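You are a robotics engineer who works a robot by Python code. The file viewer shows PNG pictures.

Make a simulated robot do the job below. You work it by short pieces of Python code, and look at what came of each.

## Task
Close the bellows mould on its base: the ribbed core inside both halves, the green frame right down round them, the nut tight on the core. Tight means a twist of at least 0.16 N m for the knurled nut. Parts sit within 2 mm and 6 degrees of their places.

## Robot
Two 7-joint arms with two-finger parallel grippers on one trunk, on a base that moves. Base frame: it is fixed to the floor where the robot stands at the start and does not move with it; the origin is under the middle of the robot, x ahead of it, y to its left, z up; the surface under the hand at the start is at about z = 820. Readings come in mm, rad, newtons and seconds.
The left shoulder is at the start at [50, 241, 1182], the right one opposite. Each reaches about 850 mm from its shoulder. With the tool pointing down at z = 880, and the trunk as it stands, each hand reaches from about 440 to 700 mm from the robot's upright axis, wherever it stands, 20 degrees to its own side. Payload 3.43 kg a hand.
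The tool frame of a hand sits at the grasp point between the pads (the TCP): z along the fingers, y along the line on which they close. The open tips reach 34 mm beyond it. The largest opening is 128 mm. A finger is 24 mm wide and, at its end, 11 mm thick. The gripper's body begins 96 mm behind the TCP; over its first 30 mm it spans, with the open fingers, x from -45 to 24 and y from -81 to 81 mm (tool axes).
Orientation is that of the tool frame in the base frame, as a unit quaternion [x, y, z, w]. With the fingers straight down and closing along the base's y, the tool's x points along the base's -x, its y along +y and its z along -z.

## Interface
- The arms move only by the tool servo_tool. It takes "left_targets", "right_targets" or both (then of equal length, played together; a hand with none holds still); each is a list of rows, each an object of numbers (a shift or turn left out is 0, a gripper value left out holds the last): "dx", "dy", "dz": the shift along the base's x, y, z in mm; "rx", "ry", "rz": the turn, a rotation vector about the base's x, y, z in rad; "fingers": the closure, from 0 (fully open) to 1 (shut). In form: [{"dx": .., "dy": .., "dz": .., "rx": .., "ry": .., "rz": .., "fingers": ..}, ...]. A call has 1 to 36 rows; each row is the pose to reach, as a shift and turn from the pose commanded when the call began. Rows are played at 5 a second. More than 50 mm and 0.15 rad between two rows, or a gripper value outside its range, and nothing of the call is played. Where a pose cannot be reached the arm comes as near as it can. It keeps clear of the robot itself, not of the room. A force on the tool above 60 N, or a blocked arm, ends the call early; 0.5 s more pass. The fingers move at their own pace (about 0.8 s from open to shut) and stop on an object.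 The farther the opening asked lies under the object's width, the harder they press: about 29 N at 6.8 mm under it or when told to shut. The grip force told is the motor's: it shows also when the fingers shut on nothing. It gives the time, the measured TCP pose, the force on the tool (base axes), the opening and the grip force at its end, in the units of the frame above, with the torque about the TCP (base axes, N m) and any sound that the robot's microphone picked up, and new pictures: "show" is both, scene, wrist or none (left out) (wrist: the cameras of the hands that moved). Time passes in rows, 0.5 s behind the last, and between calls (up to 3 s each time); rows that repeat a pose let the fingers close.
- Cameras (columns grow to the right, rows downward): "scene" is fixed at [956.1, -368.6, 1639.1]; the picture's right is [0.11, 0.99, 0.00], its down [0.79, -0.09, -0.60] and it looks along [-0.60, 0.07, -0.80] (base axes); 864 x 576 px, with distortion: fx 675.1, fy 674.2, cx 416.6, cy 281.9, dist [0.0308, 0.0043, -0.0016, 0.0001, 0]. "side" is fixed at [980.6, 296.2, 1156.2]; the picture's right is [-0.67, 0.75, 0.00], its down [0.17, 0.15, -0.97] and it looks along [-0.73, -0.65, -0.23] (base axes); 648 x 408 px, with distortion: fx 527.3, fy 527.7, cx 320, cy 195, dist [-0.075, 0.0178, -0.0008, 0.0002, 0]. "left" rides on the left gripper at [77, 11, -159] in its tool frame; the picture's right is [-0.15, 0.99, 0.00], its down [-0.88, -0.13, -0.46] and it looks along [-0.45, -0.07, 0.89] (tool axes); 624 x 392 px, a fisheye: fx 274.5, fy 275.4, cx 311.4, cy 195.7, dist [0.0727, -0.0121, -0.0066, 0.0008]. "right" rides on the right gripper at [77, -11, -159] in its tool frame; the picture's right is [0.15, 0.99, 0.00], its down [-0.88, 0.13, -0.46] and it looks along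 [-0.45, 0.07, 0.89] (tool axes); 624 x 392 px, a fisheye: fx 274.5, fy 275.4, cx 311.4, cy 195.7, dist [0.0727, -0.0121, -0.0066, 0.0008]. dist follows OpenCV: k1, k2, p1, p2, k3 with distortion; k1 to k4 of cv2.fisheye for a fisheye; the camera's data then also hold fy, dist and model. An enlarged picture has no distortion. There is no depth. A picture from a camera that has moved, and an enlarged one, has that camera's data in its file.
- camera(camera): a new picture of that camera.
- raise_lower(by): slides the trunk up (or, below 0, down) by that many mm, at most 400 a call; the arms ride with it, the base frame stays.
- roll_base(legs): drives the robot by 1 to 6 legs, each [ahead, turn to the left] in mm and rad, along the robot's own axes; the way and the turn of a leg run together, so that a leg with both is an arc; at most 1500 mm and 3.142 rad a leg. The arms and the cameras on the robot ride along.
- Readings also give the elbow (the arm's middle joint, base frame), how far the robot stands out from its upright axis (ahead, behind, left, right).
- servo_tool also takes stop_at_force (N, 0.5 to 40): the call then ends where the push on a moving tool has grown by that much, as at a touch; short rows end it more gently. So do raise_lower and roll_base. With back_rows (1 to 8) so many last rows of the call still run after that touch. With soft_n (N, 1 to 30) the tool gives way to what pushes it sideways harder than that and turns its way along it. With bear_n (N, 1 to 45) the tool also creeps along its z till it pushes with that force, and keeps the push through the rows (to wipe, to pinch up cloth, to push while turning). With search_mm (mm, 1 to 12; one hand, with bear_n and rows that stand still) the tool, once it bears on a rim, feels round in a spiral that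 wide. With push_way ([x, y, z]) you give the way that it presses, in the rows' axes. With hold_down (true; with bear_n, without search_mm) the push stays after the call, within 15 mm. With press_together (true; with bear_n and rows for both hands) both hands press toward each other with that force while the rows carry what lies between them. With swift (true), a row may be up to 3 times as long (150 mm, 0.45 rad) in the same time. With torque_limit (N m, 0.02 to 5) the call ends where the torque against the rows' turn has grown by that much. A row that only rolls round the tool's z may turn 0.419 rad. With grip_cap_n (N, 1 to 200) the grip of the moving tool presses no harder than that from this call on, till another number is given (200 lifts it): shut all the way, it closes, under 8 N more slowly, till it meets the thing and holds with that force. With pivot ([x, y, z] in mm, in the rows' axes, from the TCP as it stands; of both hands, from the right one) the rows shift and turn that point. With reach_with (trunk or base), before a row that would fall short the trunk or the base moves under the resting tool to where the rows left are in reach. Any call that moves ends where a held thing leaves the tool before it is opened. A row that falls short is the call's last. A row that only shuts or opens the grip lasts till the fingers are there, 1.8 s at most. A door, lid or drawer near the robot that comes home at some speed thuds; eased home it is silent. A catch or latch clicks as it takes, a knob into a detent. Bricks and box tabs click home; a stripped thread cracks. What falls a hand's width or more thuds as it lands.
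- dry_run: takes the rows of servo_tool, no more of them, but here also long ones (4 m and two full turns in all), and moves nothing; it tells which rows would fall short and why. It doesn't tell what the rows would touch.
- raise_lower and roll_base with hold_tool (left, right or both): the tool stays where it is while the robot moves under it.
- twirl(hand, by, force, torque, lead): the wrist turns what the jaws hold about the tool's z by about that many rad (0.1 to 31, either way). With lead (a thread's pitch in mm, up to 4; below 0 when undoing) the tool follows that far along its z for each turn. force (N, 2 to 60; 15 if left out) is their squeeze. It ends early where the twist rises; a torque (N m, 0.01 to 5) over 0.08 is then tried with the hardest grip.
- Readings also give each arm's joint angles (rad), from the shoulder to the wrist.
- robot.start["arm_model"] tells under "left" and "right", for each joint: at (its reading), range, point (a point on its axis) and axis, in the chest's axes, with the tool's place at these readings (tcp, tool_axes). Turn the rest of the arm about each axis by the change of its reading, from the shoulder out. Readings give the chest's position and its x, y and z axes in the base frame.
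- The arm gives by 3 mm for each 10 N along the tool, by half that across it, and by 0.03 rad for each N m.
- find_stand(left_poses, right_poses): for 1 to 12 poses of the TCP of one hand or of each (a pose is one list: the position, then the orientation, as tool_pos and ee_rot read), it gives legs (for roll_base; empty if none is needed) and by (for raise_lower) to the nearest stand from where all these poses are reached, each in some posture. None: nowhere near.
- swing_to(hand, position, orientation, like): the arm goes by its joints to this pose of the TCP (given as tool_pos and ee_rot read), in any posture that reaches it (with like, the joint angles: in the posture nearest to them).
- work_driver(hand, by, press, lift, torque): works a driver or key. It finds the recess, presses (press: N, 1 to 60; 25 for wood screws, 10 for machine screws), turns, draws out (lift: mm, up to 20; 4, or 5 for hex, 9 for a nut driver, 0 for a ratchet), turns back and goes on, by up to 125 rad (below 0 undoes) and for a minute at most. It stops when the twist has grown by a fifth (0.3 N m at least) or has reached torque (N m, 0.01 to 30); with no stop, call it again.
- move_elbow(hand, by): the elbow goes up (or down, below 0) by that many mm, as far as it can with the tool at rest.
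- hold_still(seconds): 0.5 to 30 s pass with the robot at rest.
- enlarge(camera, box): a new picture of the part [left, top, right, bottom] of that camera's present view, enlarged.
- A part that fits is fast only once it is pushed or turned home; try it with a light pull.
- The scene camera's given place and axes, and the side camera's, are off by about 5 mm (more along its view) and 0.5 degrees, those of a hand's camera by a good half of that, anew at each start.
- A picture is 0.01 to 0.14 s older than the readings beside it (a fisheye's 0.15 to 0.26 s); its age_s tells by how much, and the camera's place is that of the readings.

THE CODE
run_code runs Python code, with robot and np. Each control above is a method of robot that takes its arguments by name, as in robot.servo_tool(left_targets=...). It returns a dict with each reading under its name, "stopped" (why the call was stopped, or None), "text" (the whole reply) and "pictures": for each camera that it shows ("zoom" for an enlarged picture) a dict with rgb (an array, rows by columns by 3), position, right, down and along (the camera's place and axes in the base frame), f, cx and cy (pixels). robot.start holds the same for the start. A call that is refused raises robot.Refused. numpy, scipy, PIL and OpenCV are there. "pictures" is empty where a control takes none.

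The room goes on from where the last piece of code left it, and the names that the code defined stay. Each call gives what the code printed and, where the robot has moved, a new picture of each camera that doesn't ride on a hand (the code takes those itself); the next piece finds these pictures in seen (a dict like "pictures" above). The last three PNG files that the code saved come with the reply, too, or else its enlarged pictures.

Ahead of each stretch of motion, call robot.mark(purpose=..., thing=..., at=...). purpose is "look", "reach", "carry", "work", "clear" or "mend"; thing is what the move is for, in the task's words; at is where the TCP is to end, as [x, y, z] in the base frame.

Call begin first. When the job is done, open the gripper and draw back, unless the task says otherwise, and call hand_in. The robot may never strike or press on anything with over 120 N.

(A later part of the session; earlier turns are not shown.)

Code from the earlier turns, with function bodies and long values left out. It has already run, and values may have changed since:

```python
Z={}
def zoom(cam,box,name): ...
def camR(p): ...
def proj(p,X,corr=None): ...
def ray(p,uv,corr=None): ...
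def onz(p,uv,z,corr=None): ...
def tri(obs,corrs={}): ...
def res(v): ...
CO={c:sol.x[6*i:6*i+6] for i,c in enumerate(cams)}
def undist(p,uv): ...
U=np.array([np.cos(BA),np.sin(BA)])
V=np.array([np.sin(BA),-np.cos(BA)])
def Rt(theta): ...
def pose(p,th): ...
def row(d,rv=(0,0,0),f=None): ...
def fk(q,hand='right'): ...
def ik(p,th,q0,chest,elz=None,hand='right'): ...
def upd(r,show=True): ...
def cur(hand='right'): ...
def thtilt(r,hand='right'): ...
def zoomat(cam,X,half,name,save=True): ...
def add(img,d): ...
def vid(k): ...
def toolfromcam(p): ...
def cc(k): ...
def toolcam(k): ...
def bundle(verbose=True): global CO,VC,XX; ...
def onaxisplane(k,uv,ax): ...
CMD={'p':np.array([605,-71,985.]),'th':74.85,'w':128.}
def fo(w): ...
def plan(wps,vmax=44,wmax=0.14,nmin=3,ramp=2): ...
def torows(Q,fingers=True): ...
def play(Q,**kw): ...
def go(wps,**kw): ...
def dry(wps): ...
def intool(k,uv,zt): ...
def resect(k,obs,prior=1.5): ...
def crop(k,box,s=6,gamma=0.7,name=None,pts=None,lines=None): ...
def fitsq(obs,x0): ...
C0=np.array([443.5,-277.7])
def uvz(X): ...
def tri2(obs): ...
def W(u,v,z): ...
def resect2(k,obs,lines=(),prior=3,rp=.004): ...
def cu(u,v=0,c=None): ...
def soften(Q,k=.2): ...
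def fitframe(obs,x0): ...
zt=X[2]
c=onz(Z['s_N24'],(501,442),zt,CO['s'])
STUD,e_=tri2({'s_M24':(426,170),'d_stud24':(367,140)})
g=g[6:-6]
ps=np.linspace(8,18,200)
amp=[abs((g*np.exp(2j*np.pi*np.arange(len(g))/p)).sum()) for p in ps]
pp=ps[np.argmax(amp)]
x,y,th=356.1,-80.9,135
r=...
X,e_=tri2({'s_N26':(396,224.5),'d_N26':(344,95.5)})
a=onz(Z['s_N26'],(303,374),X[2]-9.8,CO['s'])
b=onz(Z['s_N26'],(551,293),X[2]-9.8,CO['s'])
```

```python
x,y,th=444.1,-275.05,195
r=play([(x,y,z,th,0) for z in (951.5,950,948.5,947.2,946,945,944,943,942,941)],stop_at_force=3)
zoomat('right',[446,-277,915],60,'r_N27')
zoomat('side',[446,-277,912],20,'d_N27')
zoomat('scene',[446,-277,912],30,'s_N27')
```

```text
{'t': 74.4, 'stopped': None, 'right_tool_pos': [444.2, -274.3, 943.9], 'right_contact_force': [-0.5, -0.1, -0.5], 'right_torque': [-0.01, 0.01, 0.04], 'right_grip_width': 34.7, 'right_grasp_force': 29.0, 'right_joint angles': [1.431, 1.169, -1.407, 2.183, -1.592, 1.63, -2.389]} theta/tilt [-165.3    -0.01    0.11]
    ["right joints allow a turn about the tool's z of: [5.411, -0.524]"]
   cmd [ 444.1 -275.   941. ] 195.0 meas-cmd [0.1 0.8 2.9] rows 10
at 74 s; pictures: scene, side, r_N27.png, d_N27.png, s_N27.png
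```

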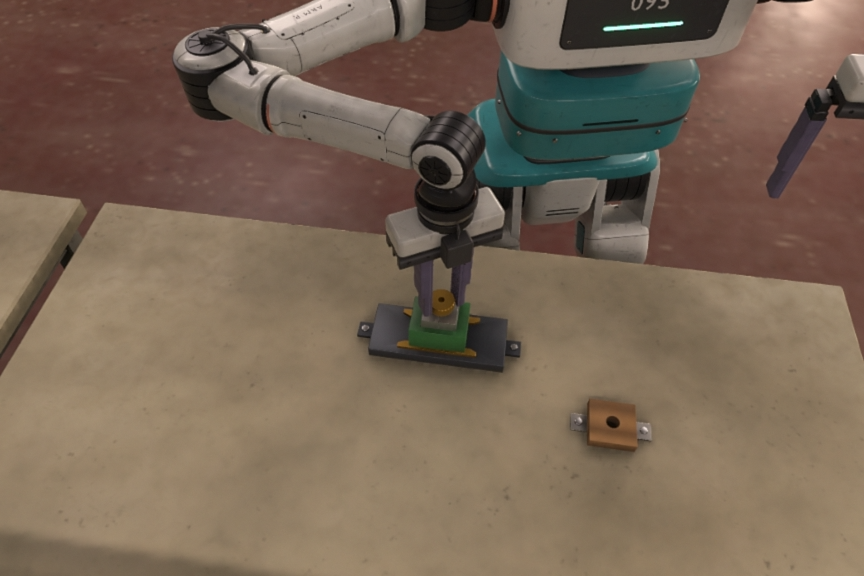

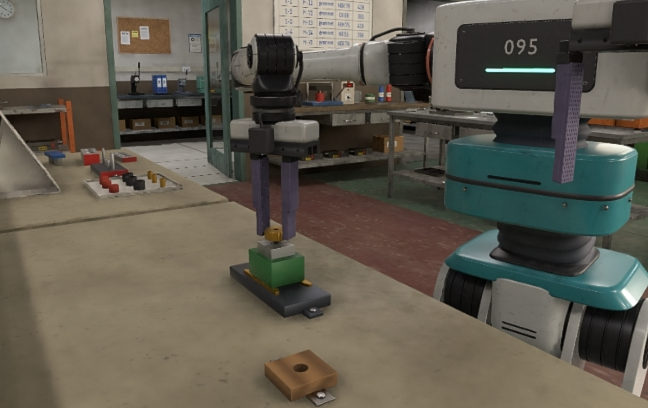

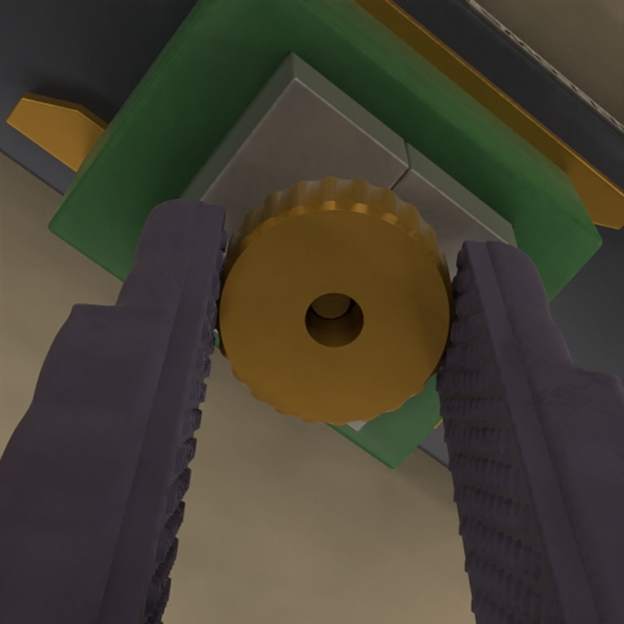

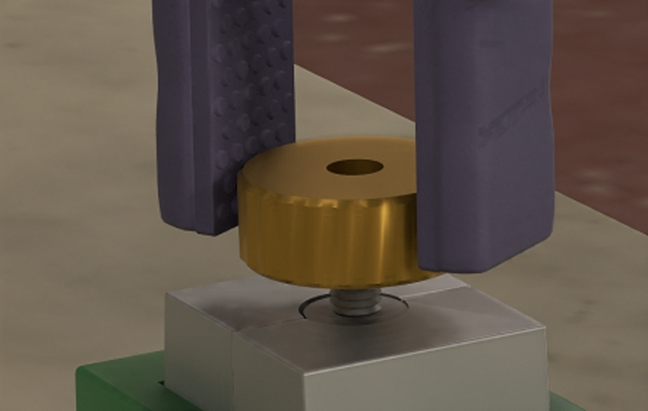

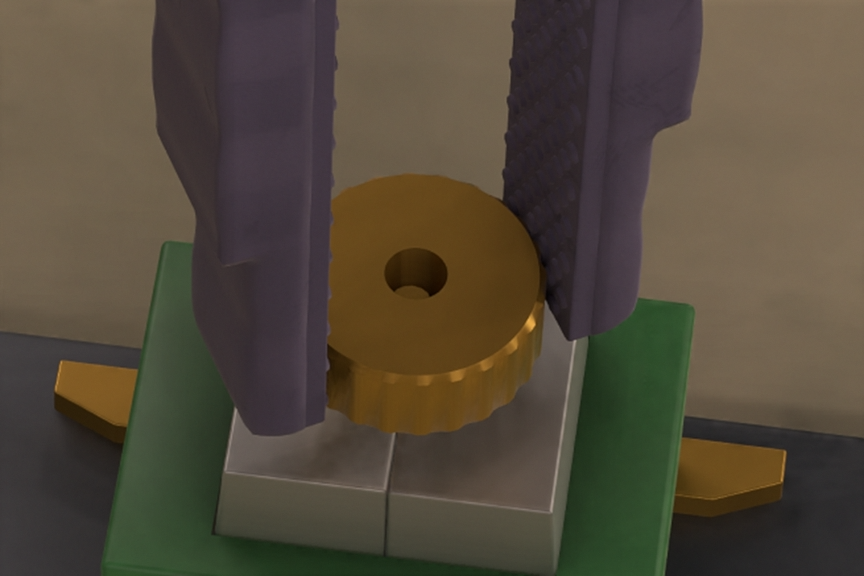

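```python
X,e_=tri2({'s_N27':(416,273.5),'d_N27':(355,167)}); print(X,e_,X-STUD)
r=play([(x,y,z,th,0) for z in np.arange(939.8,930,-1.2)],stop_at_force=3)
zoomat('right',[446,-277,915],60,'r_N28')
zoomat('side',[446,-277,912],20,'d_N28')
zoomat('scene',[446,-277,912],30,'s_N28')
```

```text
[ 446.269  -276.0357  918.3786] 0.3 [0.3136 0.8458 7.3099]
{'t': 75.8, 'stopped': "stopped in row 5 (right hand): the force on the tool changed by as much as was asked; the commanded pose now lies on the row's line, as far along as the tool got", 'right_tool_pos': [444.8, -275.7, 941.4], 'right_contact_force': [-0.9, -0.7, 0.0], 'right_torque': [-0.06, -0.01, 0.02], 'right_grip_width': 34.7, 'right_grasp_force': 29.2, 'right_joint angles': [1.424, 1.171, -1.408, 2.183, -1.6, 1.625, -2.391]} theta/tilt [-165.3    -0.01    0.11]
    ["right joints allow a turn about the tool's z of: [5.411, -0.524]", "stopped in row 5 (right hand): the force on the tool changed by as much as was asked; the commanded pose now lies on the row's line, as far along as the tool got"]
   cmd [ 444.1 -275.   930.2] 195.0 meas-cmd [ 0.7 -0.6 11.2] rows 9
at 76 s; pictures: scene, side, r_N28.png, d_N28.png, s_N28.png
```

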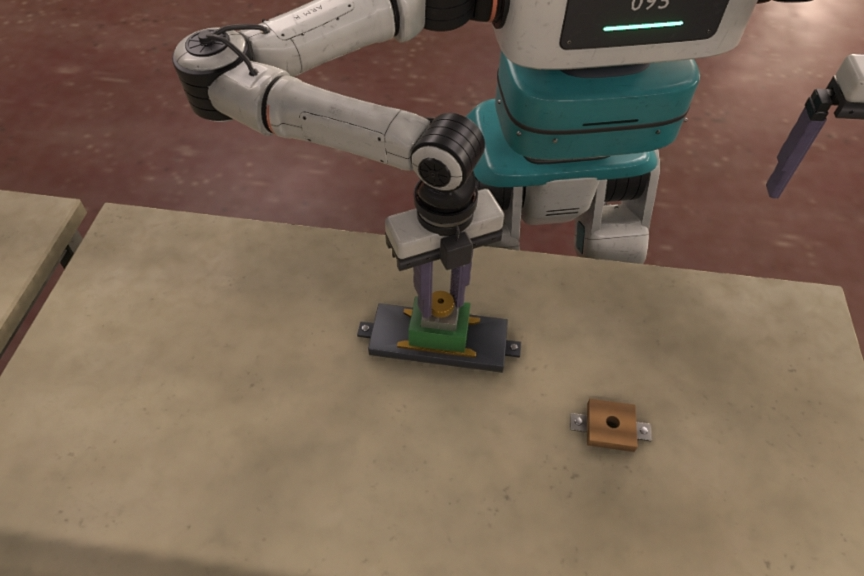

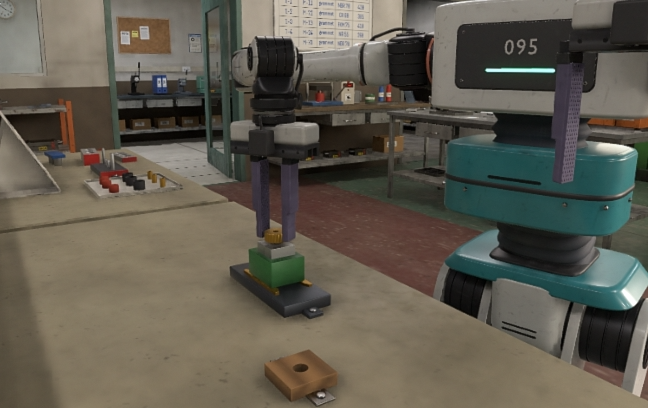

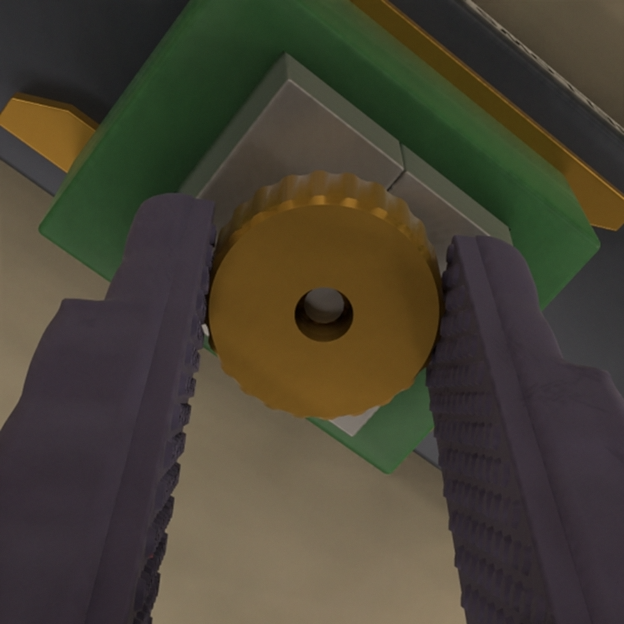

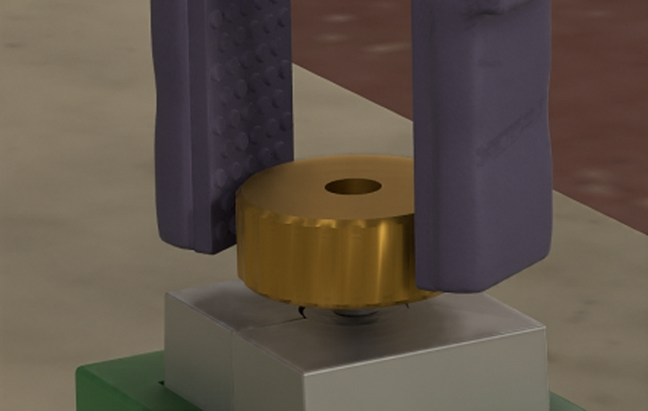

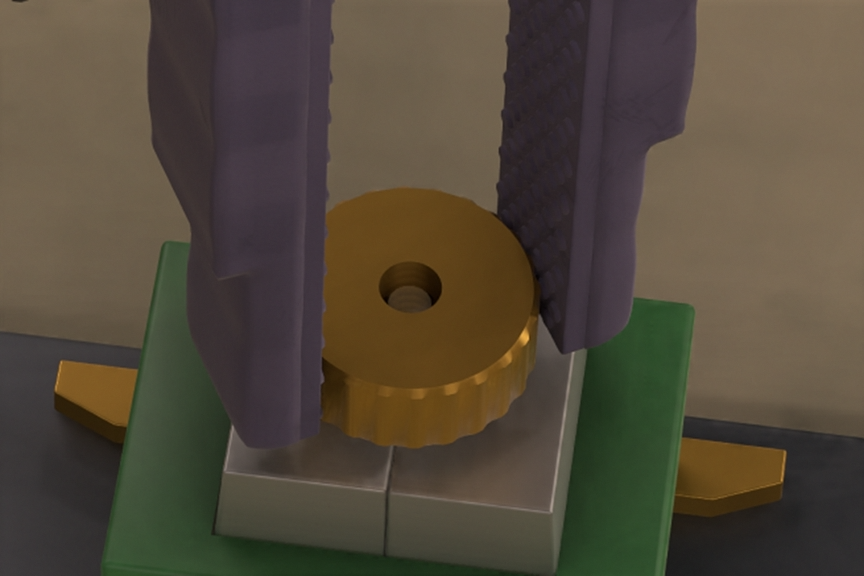

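```python
X28,e_=tri2({'s_N28':(410.5,287),'d_N28':(353.5,186.5)}); print(X28,e_,X28-STUD)
robot.mark(purpose='work',thing='knurled nut, screwed onto the core',at=[446,-277,933])
angs=np.r_[0.12,0.37,np.arange(0.75,4.95,0.38),5.15,5.236]
rows=[row((-0.1,-0.6,0),(0,0,-a)) for a in angs]
r=upd(robot.servo_tool(right_targets=rows,bear_n=3,torque_limit=0.25))
zoomat('right',[446,-277,915],60,'r_N29')
zoomat('side',[446,-277,912],20,'d_N29')
zoomat('left',[446,-277,912],16,'l_N29')
```

```text
[ 446.1047 -276.6802  915.0825] 0.1 [0.1493 0.2013 4.0139]
{'t': 79.6, 'stopped': None, 'right_tool_pos': [442.9, -276.3, 939.6], 'right_contact_force': [0.2, 0.2, -0.4], 'right_torque': [0.04, -0.07, 0.03], 'right_grip_width': 34.7, 'right_grasp_force': 29.2, 'right_joint angles': [1.244, 1.148, -1.206, 2.185, -1.644, 1.702, 2.84]} theta/tilt [-104.95    0.05   -0.25]
    ["right joints allow a turn about the tool's z of: [0.175, -5.76]"]
at 80 s; pictures: scene, side, r_N29.png, d_N29.png, l_N29.png
```

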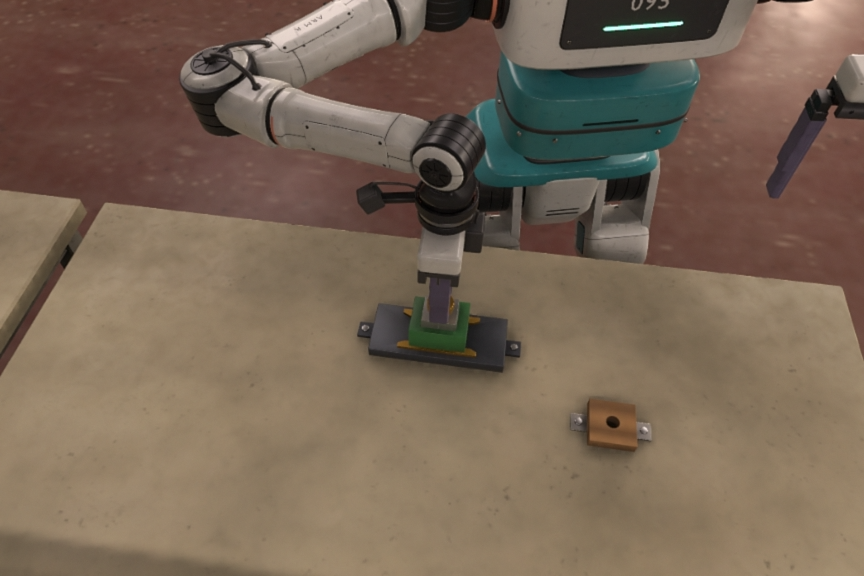

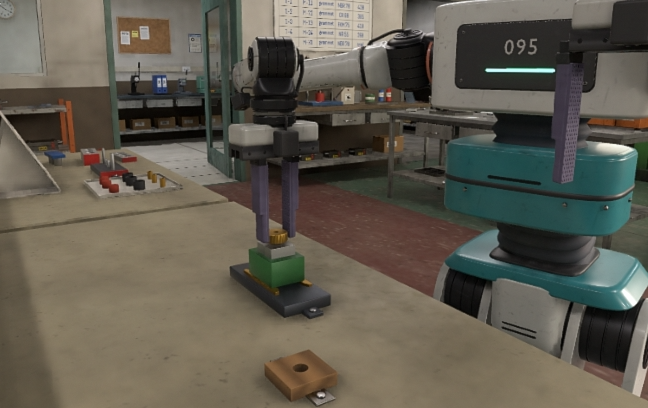

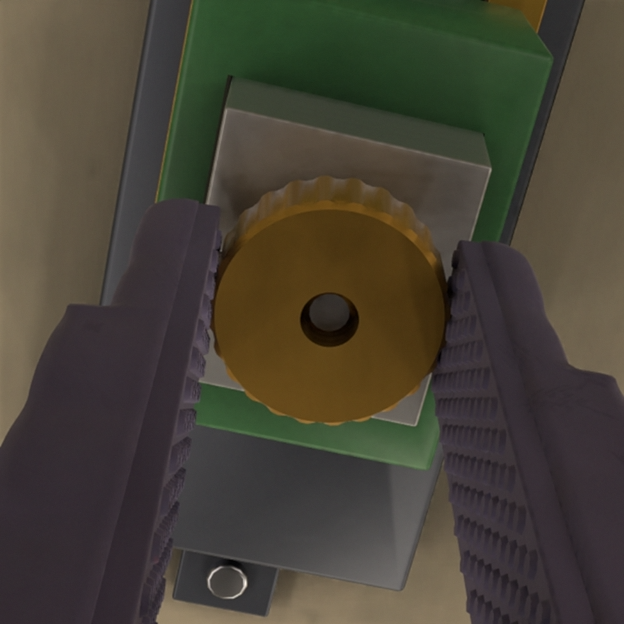

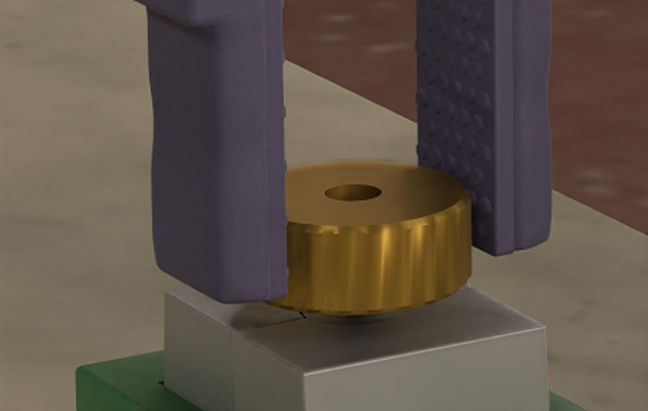

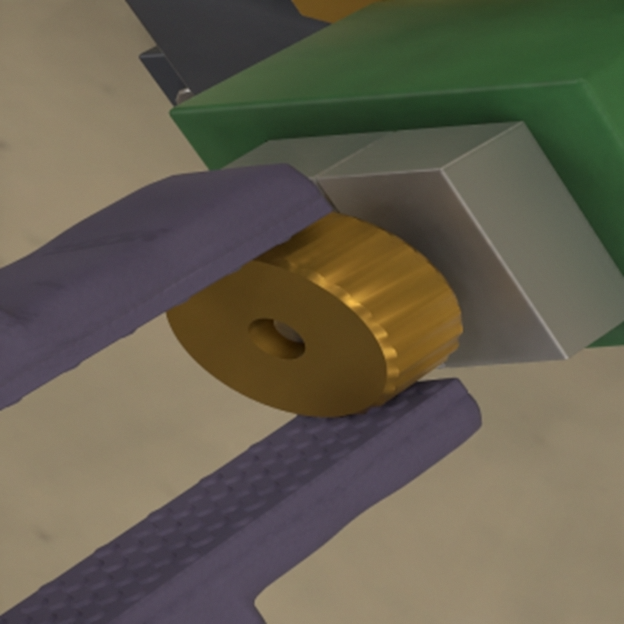

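```python
print(onaxisplane('d_N28',(353.5,186.5),STUD[:2]),onaxisplane('d_N29',(353.5,192.3),STUD[:2]))
r=upd(robot.twirl(hand='right',by=15,force=15,torque=0.24,lead=1.25))
zoomat('right',[446,-277,915],60,'r_N30')
zoomat('side',[446,-277,912],20,'d_N30')
zoomat('scene',[446,-277,912],30,'s_N30')
```

```text
(-0.0, 915.0) (0.0, 914.1)
{'t': 116.3, 'stopped': None, 'right_tool_pos': [444.6, -276.3, 937.6], 'right_contact_force': [-1.0, -0.3, -0.2], 'right_torque': [0.01, -0.01, -0.04], 'right_grip_width': 54.1, 'right_grasp_force': 0.0, 'right_joint angles': [0.871, 1.035, -0.775, 2.189, -1.766, 1.904, 2.112]} theta/tilt [-64.68   0.24  -0.69]
    ['fingers rolled: 14.992', 'strokes: 6']
at 116 s; pictures: scene, side, r_N30.png, d_N30.png, s_N30.png
```

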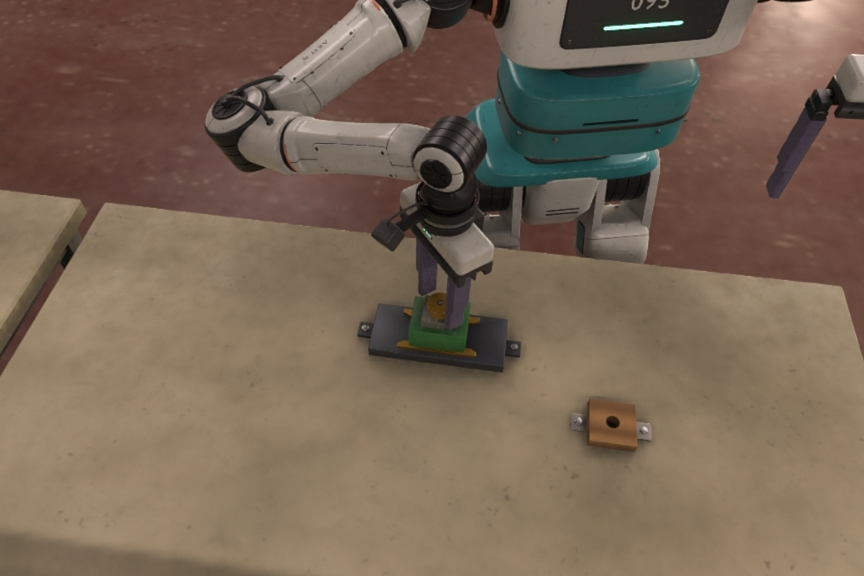

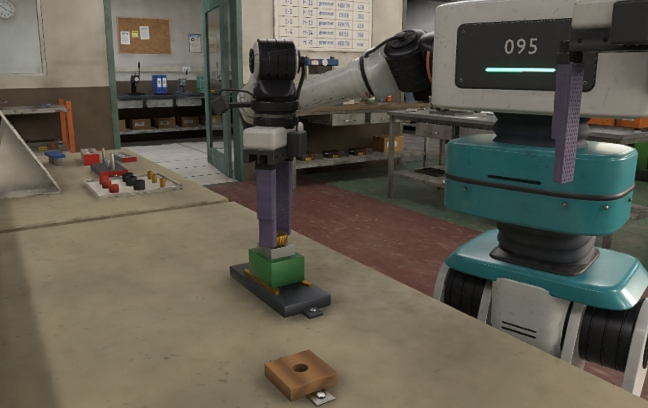

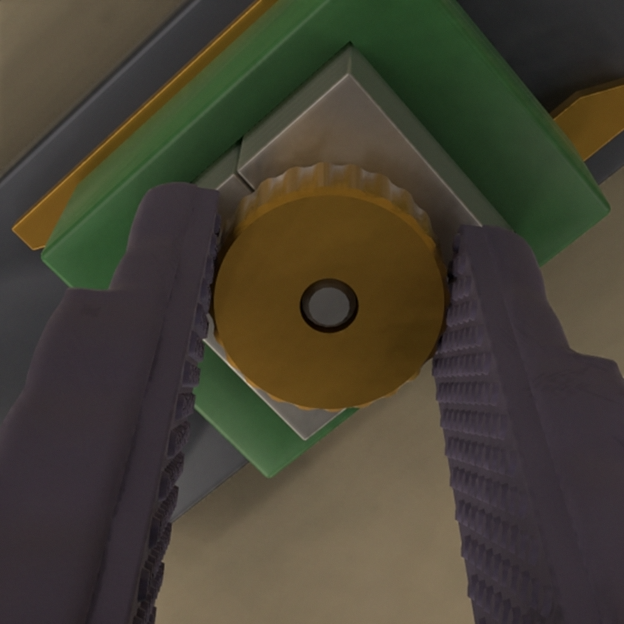

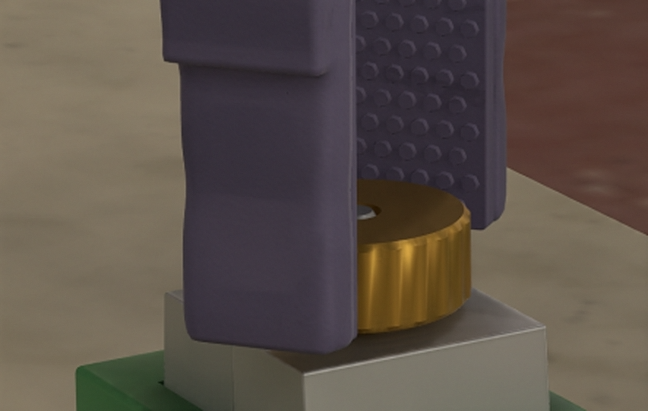

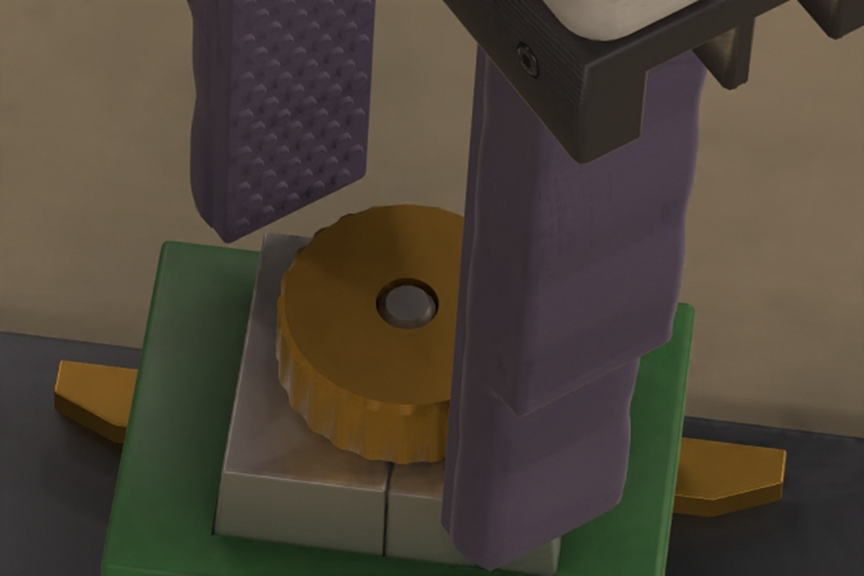

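```python
print(r['text'])
print(onaxisplane('s_N30',(407.5,303),STUD[:2]))
```

```text
t: 116.3
left_tool_pos: [432.9, 199.2, 1082.1]
left_ee_rot: [0.104, 0.995, 0.0, -0.001]
left_contact_force: [-0.1, 0.7, 0.9]
left_mean force: [0.1, -0.37, -0.1]
left_torque: [0.03, 0.01, 0.03]
left_grip_width: 127.9
left_grasp_force: 0.0
left_joint angles: [1.957, 0.899, -1.522, 2.101, -1.182, 1.747, -2.105]
left_elbow: [324.2, 470.5, 1257.0]
right_tool_pos: [444.6, -276.3, 937.6]
right_ee_rot: [0.845, -0.535, 0.005, 0.004]
right_contact_force: [-1.0, -0.3, -0.2]
right_mean force: [-0.18, -0.07, -0.12]
right_torque: [0.01, -0.01, -0.04]
right_grip_width: 54.1
right_grasp_force: 0.0
right_joint angles: [0.871, 1.035, -0.775, 2.189, -1.766, 1.904, 2.112]
right_elbow: [269.9, -500.8, 1079.1]
trunk travel left (down, up): [-349.0, 52.0]
robot x, y, heading: [82.1, -2.3, 0.003]
stands out: [433.0, 280.0, 531.0, 572.0]
chest position: [79.5, -0.4, 1178.7]
chest axes: [[1.0, 0.0015, 0.0], [-0.0015, 1.0, 0.0], [0.0, 0.0, 1.0]]
fingers rolled: 14.992
strokes: 6
(0.1, 911.1)
at 116 s; pictures: none, as the robot has not moved
```

```python
r=upd(robot.move_elbow(hand='right',by=100)); print(r['right_elbow'],r['chest position'])
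zoomat('right',[446,-277,915],60,'r_N31')
zoomat('side',[446,-277,912],20,'d_N31')
zoomat('scene',[446,-277,912],30,'s_N31')
```

```text
{'t': 117.9, 'stopped': None, 'right_tool_pos': [444.5, -276.1, 937.5], 'right_contact_force': [0.7, -0.9, 0.3], 'right_torque': [0.02, 0.0, 0.04], 'right_grip_width': 54.1, 'right_grasp_force': 0.0, 'right_joint angles': [1.569, 1.169, -1.588, 2.189, -1.592, 1.562, 2.15]} theta/tilt [-64.68   0.24  -0.69]
[268.7, -518.8, 1178.3] [79.4, -0.5, 1178.3]
at 118 s; pictures: scene, side, r_N31.png, d_N31.png, s_N31.png
```

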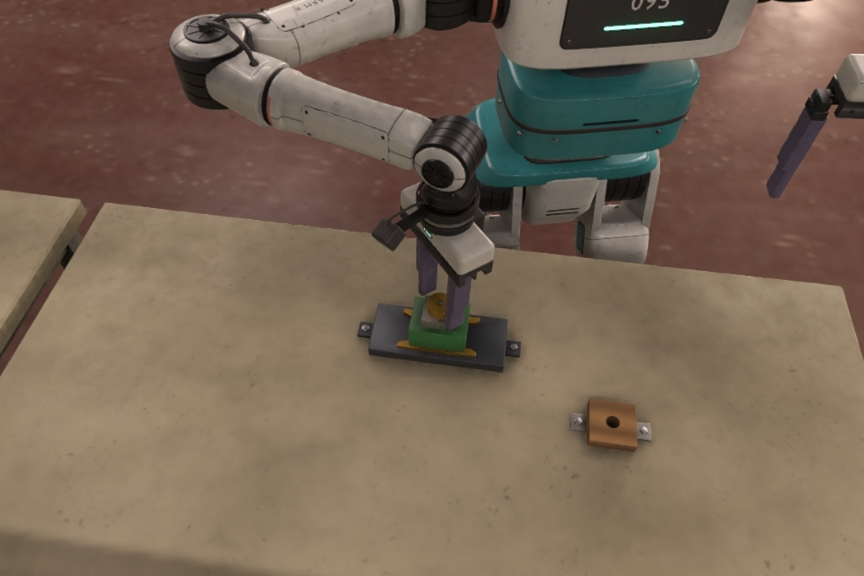

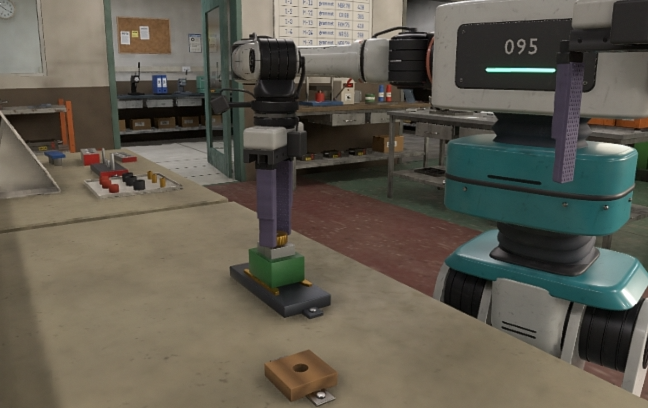

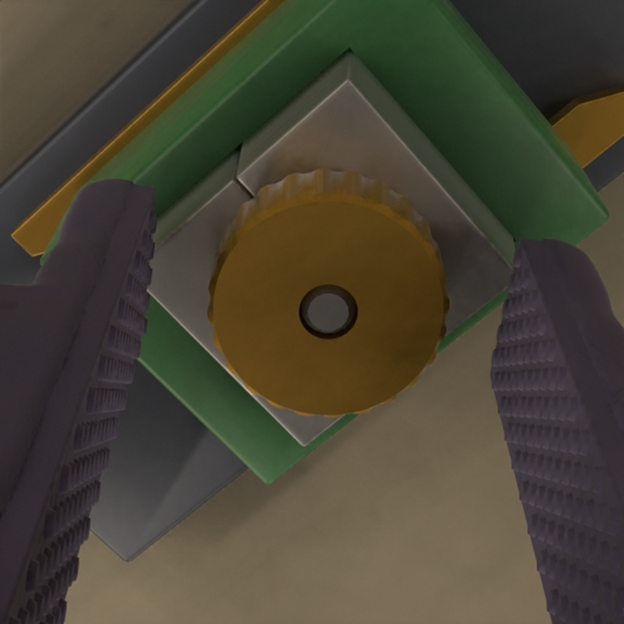

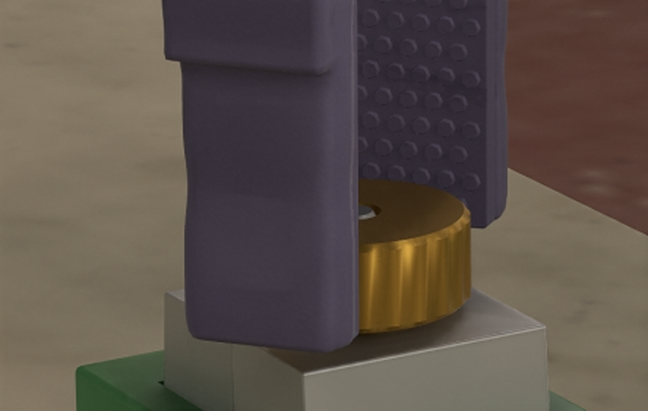

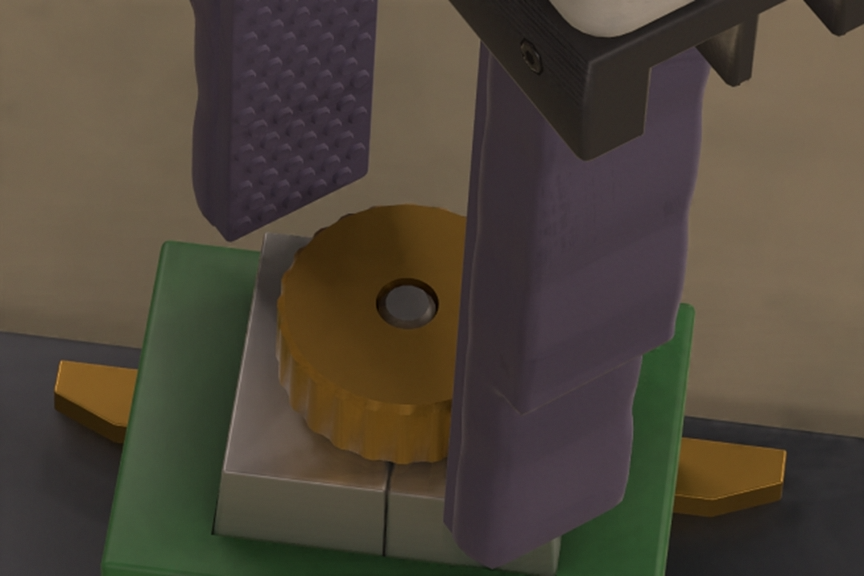

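```python
X,e_=tri2({'s_N31':(369,178),'d_N31':(484,228)}); print(X,e_, intool('r_N31',(328.5,311.5),X[2]+34.3-911.1))
if X[2]>900.2:
    r=upd(robot.twirl(hand='right',by=24,force=15,torque=0.24,lead=1.25)); print(r['right_elbow'])
    zoomat('right',[446,-277,915],60,'r_N32')
    zoomat('side',[446,-277,912],20,'d_N32')
    zoomat('scene',[446,-277,912],30,'s_N32')
```

```text
[ 416.7751 -278.2446  901.2058] 0.0 [-0.3561  0.0668 24.4058]
{'t': 141.3, 'stopped': 'the twist at the wrist rose to the torque asked for', 'right_tool_pos': [444.0, -275.4, 935.4], 'right_contact_force': [-0.4, -0.3, -0.8], 'right_torque': [-0.01, 0.0, 0.0], 'right_grip_width': 53.0, 'right_grasp_force': 0.1, 'right_joint angles': [1.222, 1.141, -1.196, 2.185, -1.66, 1.709, -0.075]} theta/tilt [62.16  0.   -0.67]
    ['fingers rolled: 5.027', 'strokes: 4', 'stopped: the twist at the wrist rose to the torque asked for']
[268.3, -516.6, 1132.5]
at 141 s; pictures: scene, side, r_N32.png, d_N32.png, s_N32.png
```

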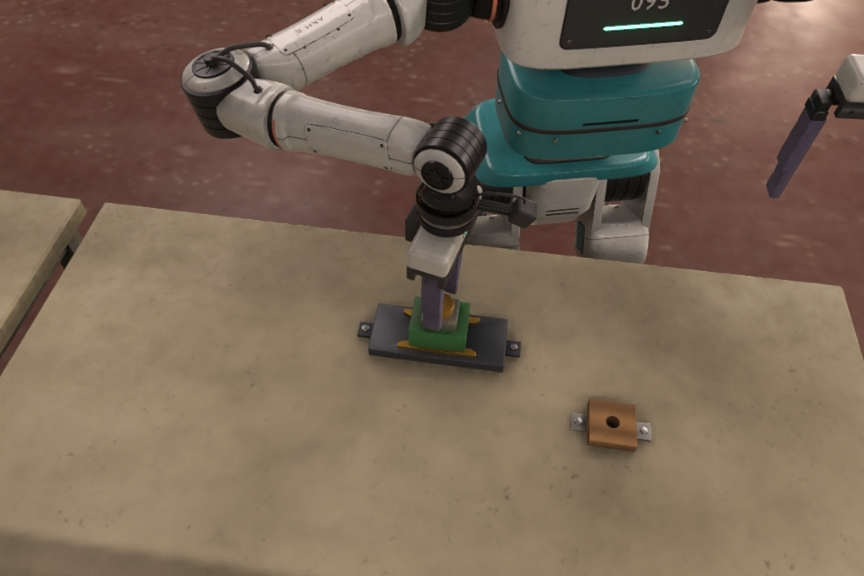

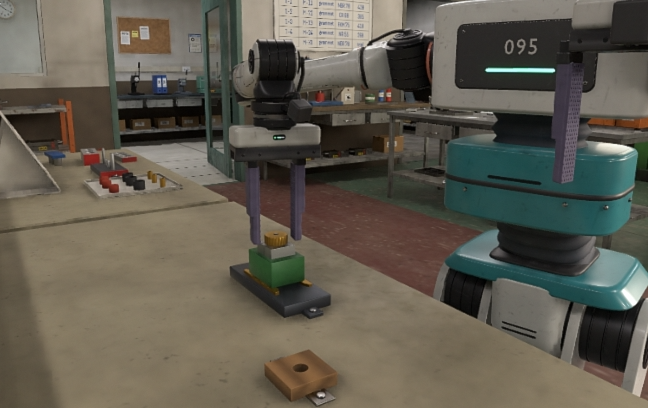

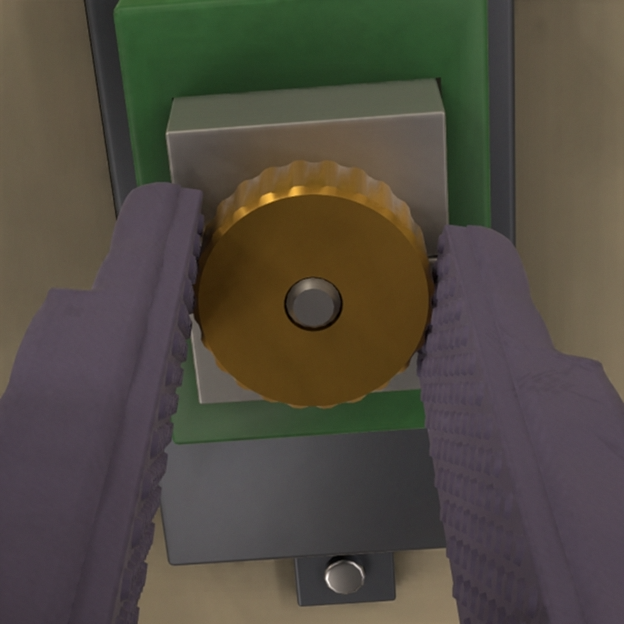

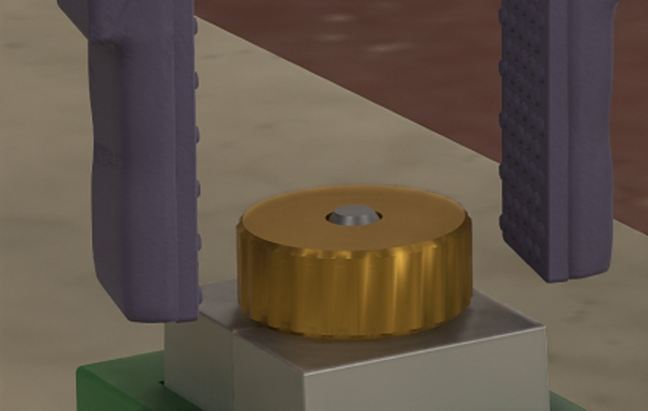

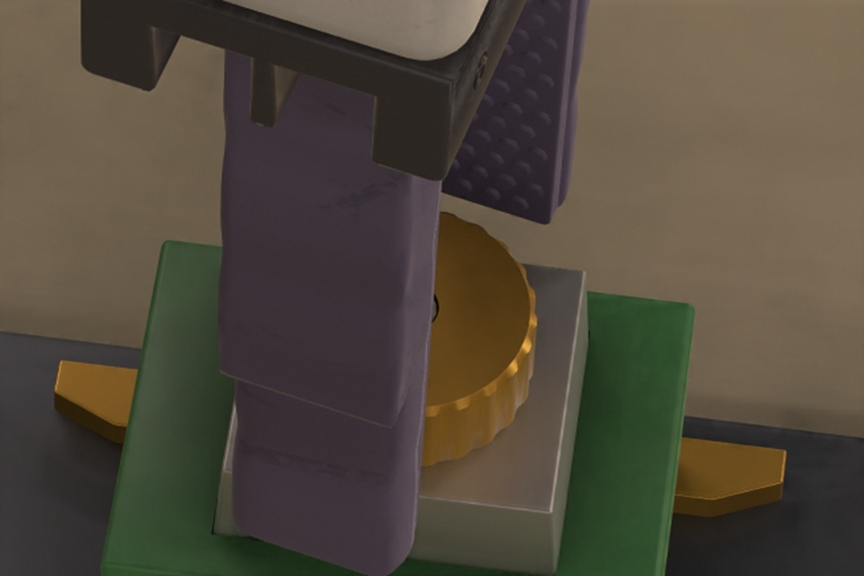

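```python
zoomat('side',[446,-277,901],12,'d_N33',False)
def circ(z,rad,c=STUD[:2]): a=np.linspace(0,2*np.pi,48,endpoint=False); return np.c_[c[0]+rad*np.cos(a),c[1]+rad*np.sin(a),np.full(48,z)]
cf=crop('d_N33',(0,0,648,411),2,0.7,'c1')
crop('d_N33',(0,0,648,411),2,0.7,'c2',pts=np.r_[proj(Z['d_N33'],circ(895.6,17.2),CO['d']),proj(Z['d_N33'],circ(910.1,17.2),CO['d']),proj(Z['d_N33'],STUD,CO['d'])])
print(onaxisplane('d_N32',(353.5,216),STUD[:2]))
```

```text
(0.1, 910.3)
at 141 s; pictures: c1.png, c2.png
```

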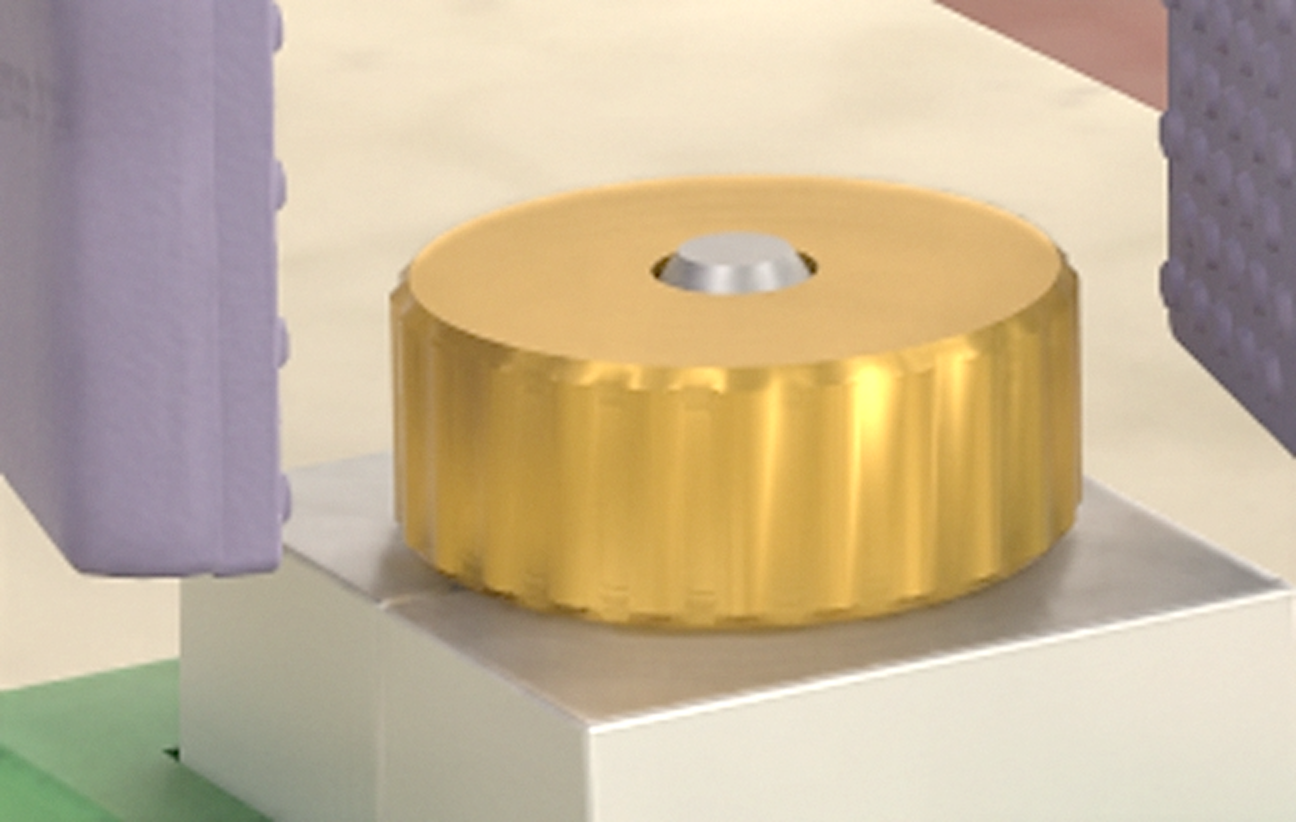

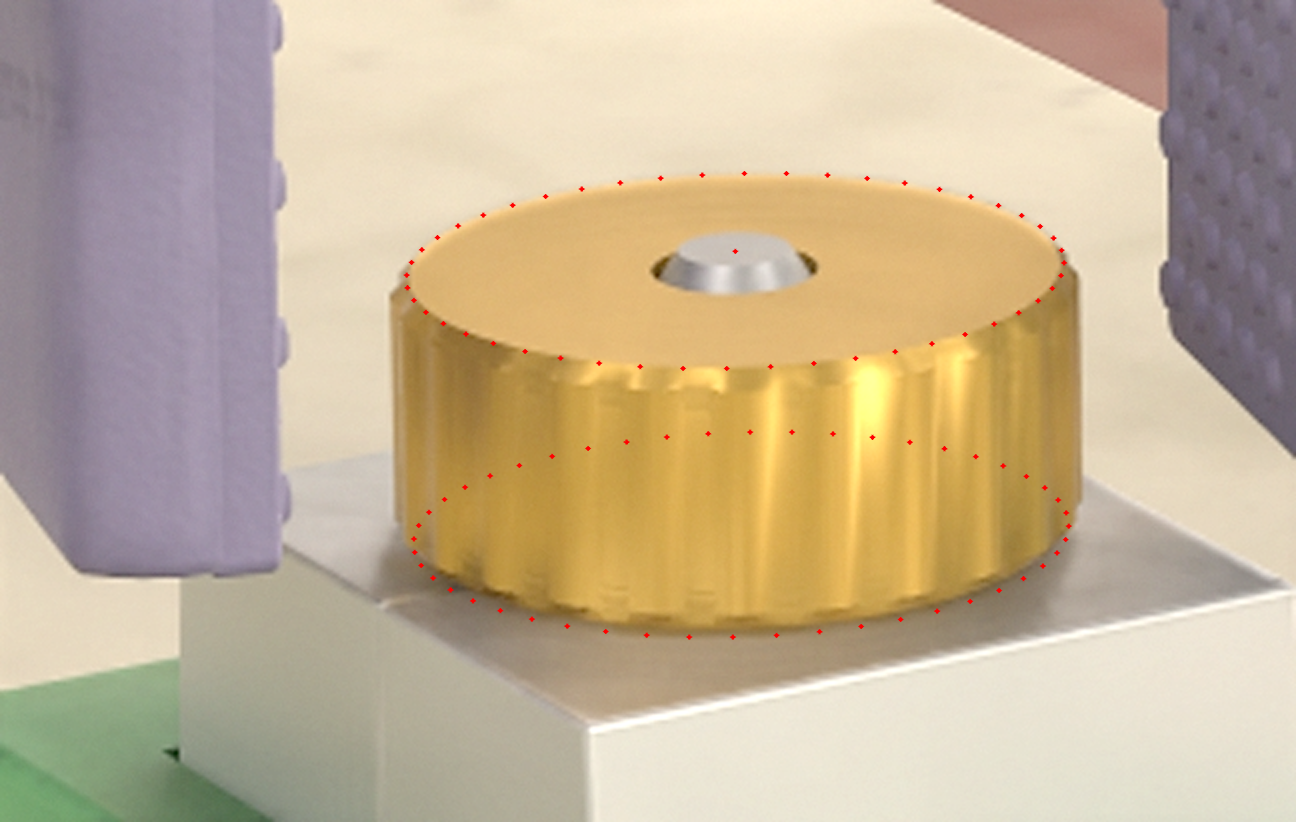

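```python
p,_=cur(); CMD.update(p=p.copy(),th=62.2,w=53.)
robot.mark(purpose='clear',thing='closed bellows mould',at=[415,-330,1040])
r=go([(p[0],p[1],975,62.2,75),(415,-330,1040,62.2,100)],vmax=32)
zoomat('side',[446,-277,865],38,'d_M34')
zoomat('scene',[446,-277,865],45,'s_M34')
zoomat('left',[446,-277,868],30,'l_M34')
```

```text
{'t': 143.2, 'stopped': None, 'right_tool_pos': [413.4, -331.1, 1040.8], 'right_contact_force': [-0.2, 0.4, -0.7], 'right_torque': [-0.02, -0.05, -0.01], 'right_grip_width': 100.2, 'right_grasp_force': 0.1, 'right_joint angles': [1.393, 1.323, -1.007, 2.199, -1.379, 1.916, -0.19]} theta/tilt [62.26  0.2  -0.55]
    ["right joints allow a turn about the tool's z of: [3.142, -2.793]"]
   cmd [ 415. -330. 1040.] 62.2 meas-cmd [-1.6 -1.1  0.8] rows 7
at 143 s; pictures: scene, side, d_M34.png, s_M34.png, l_M34.png
```

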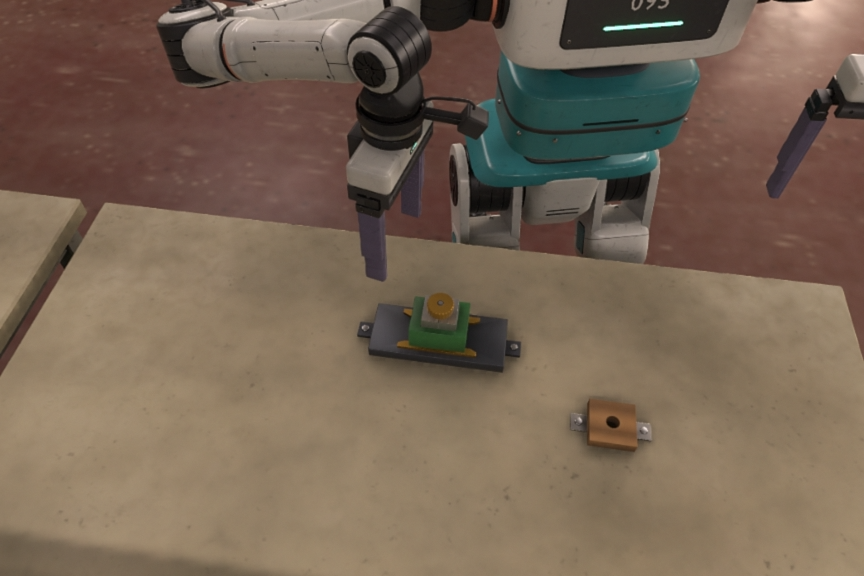

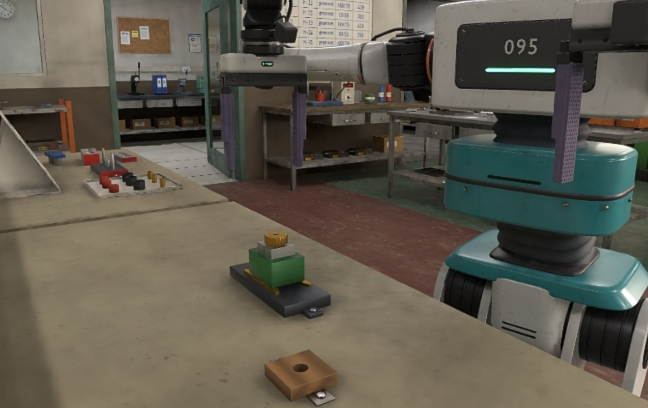

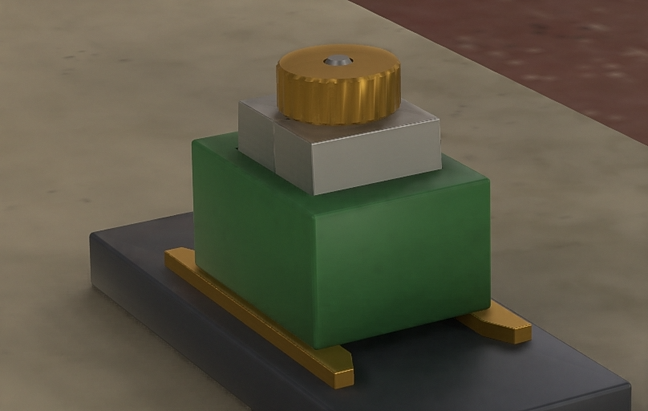

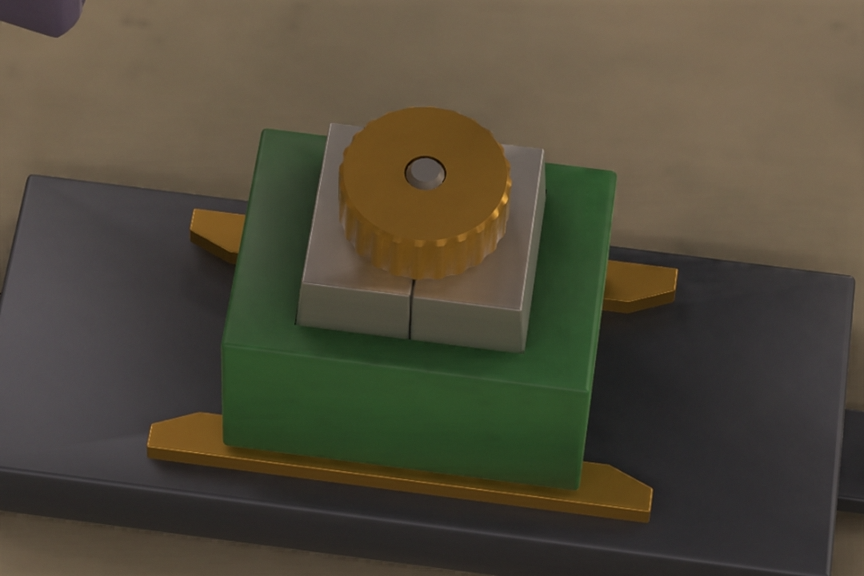

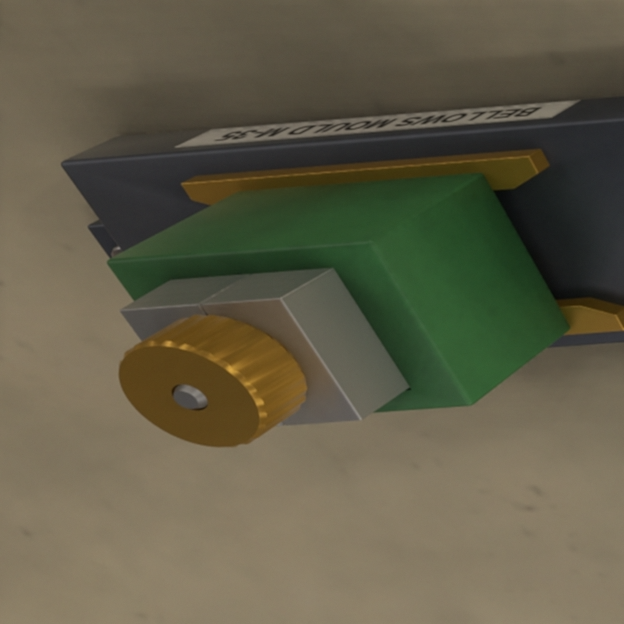

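Request:
hand_in()

```text
Handed in.
```

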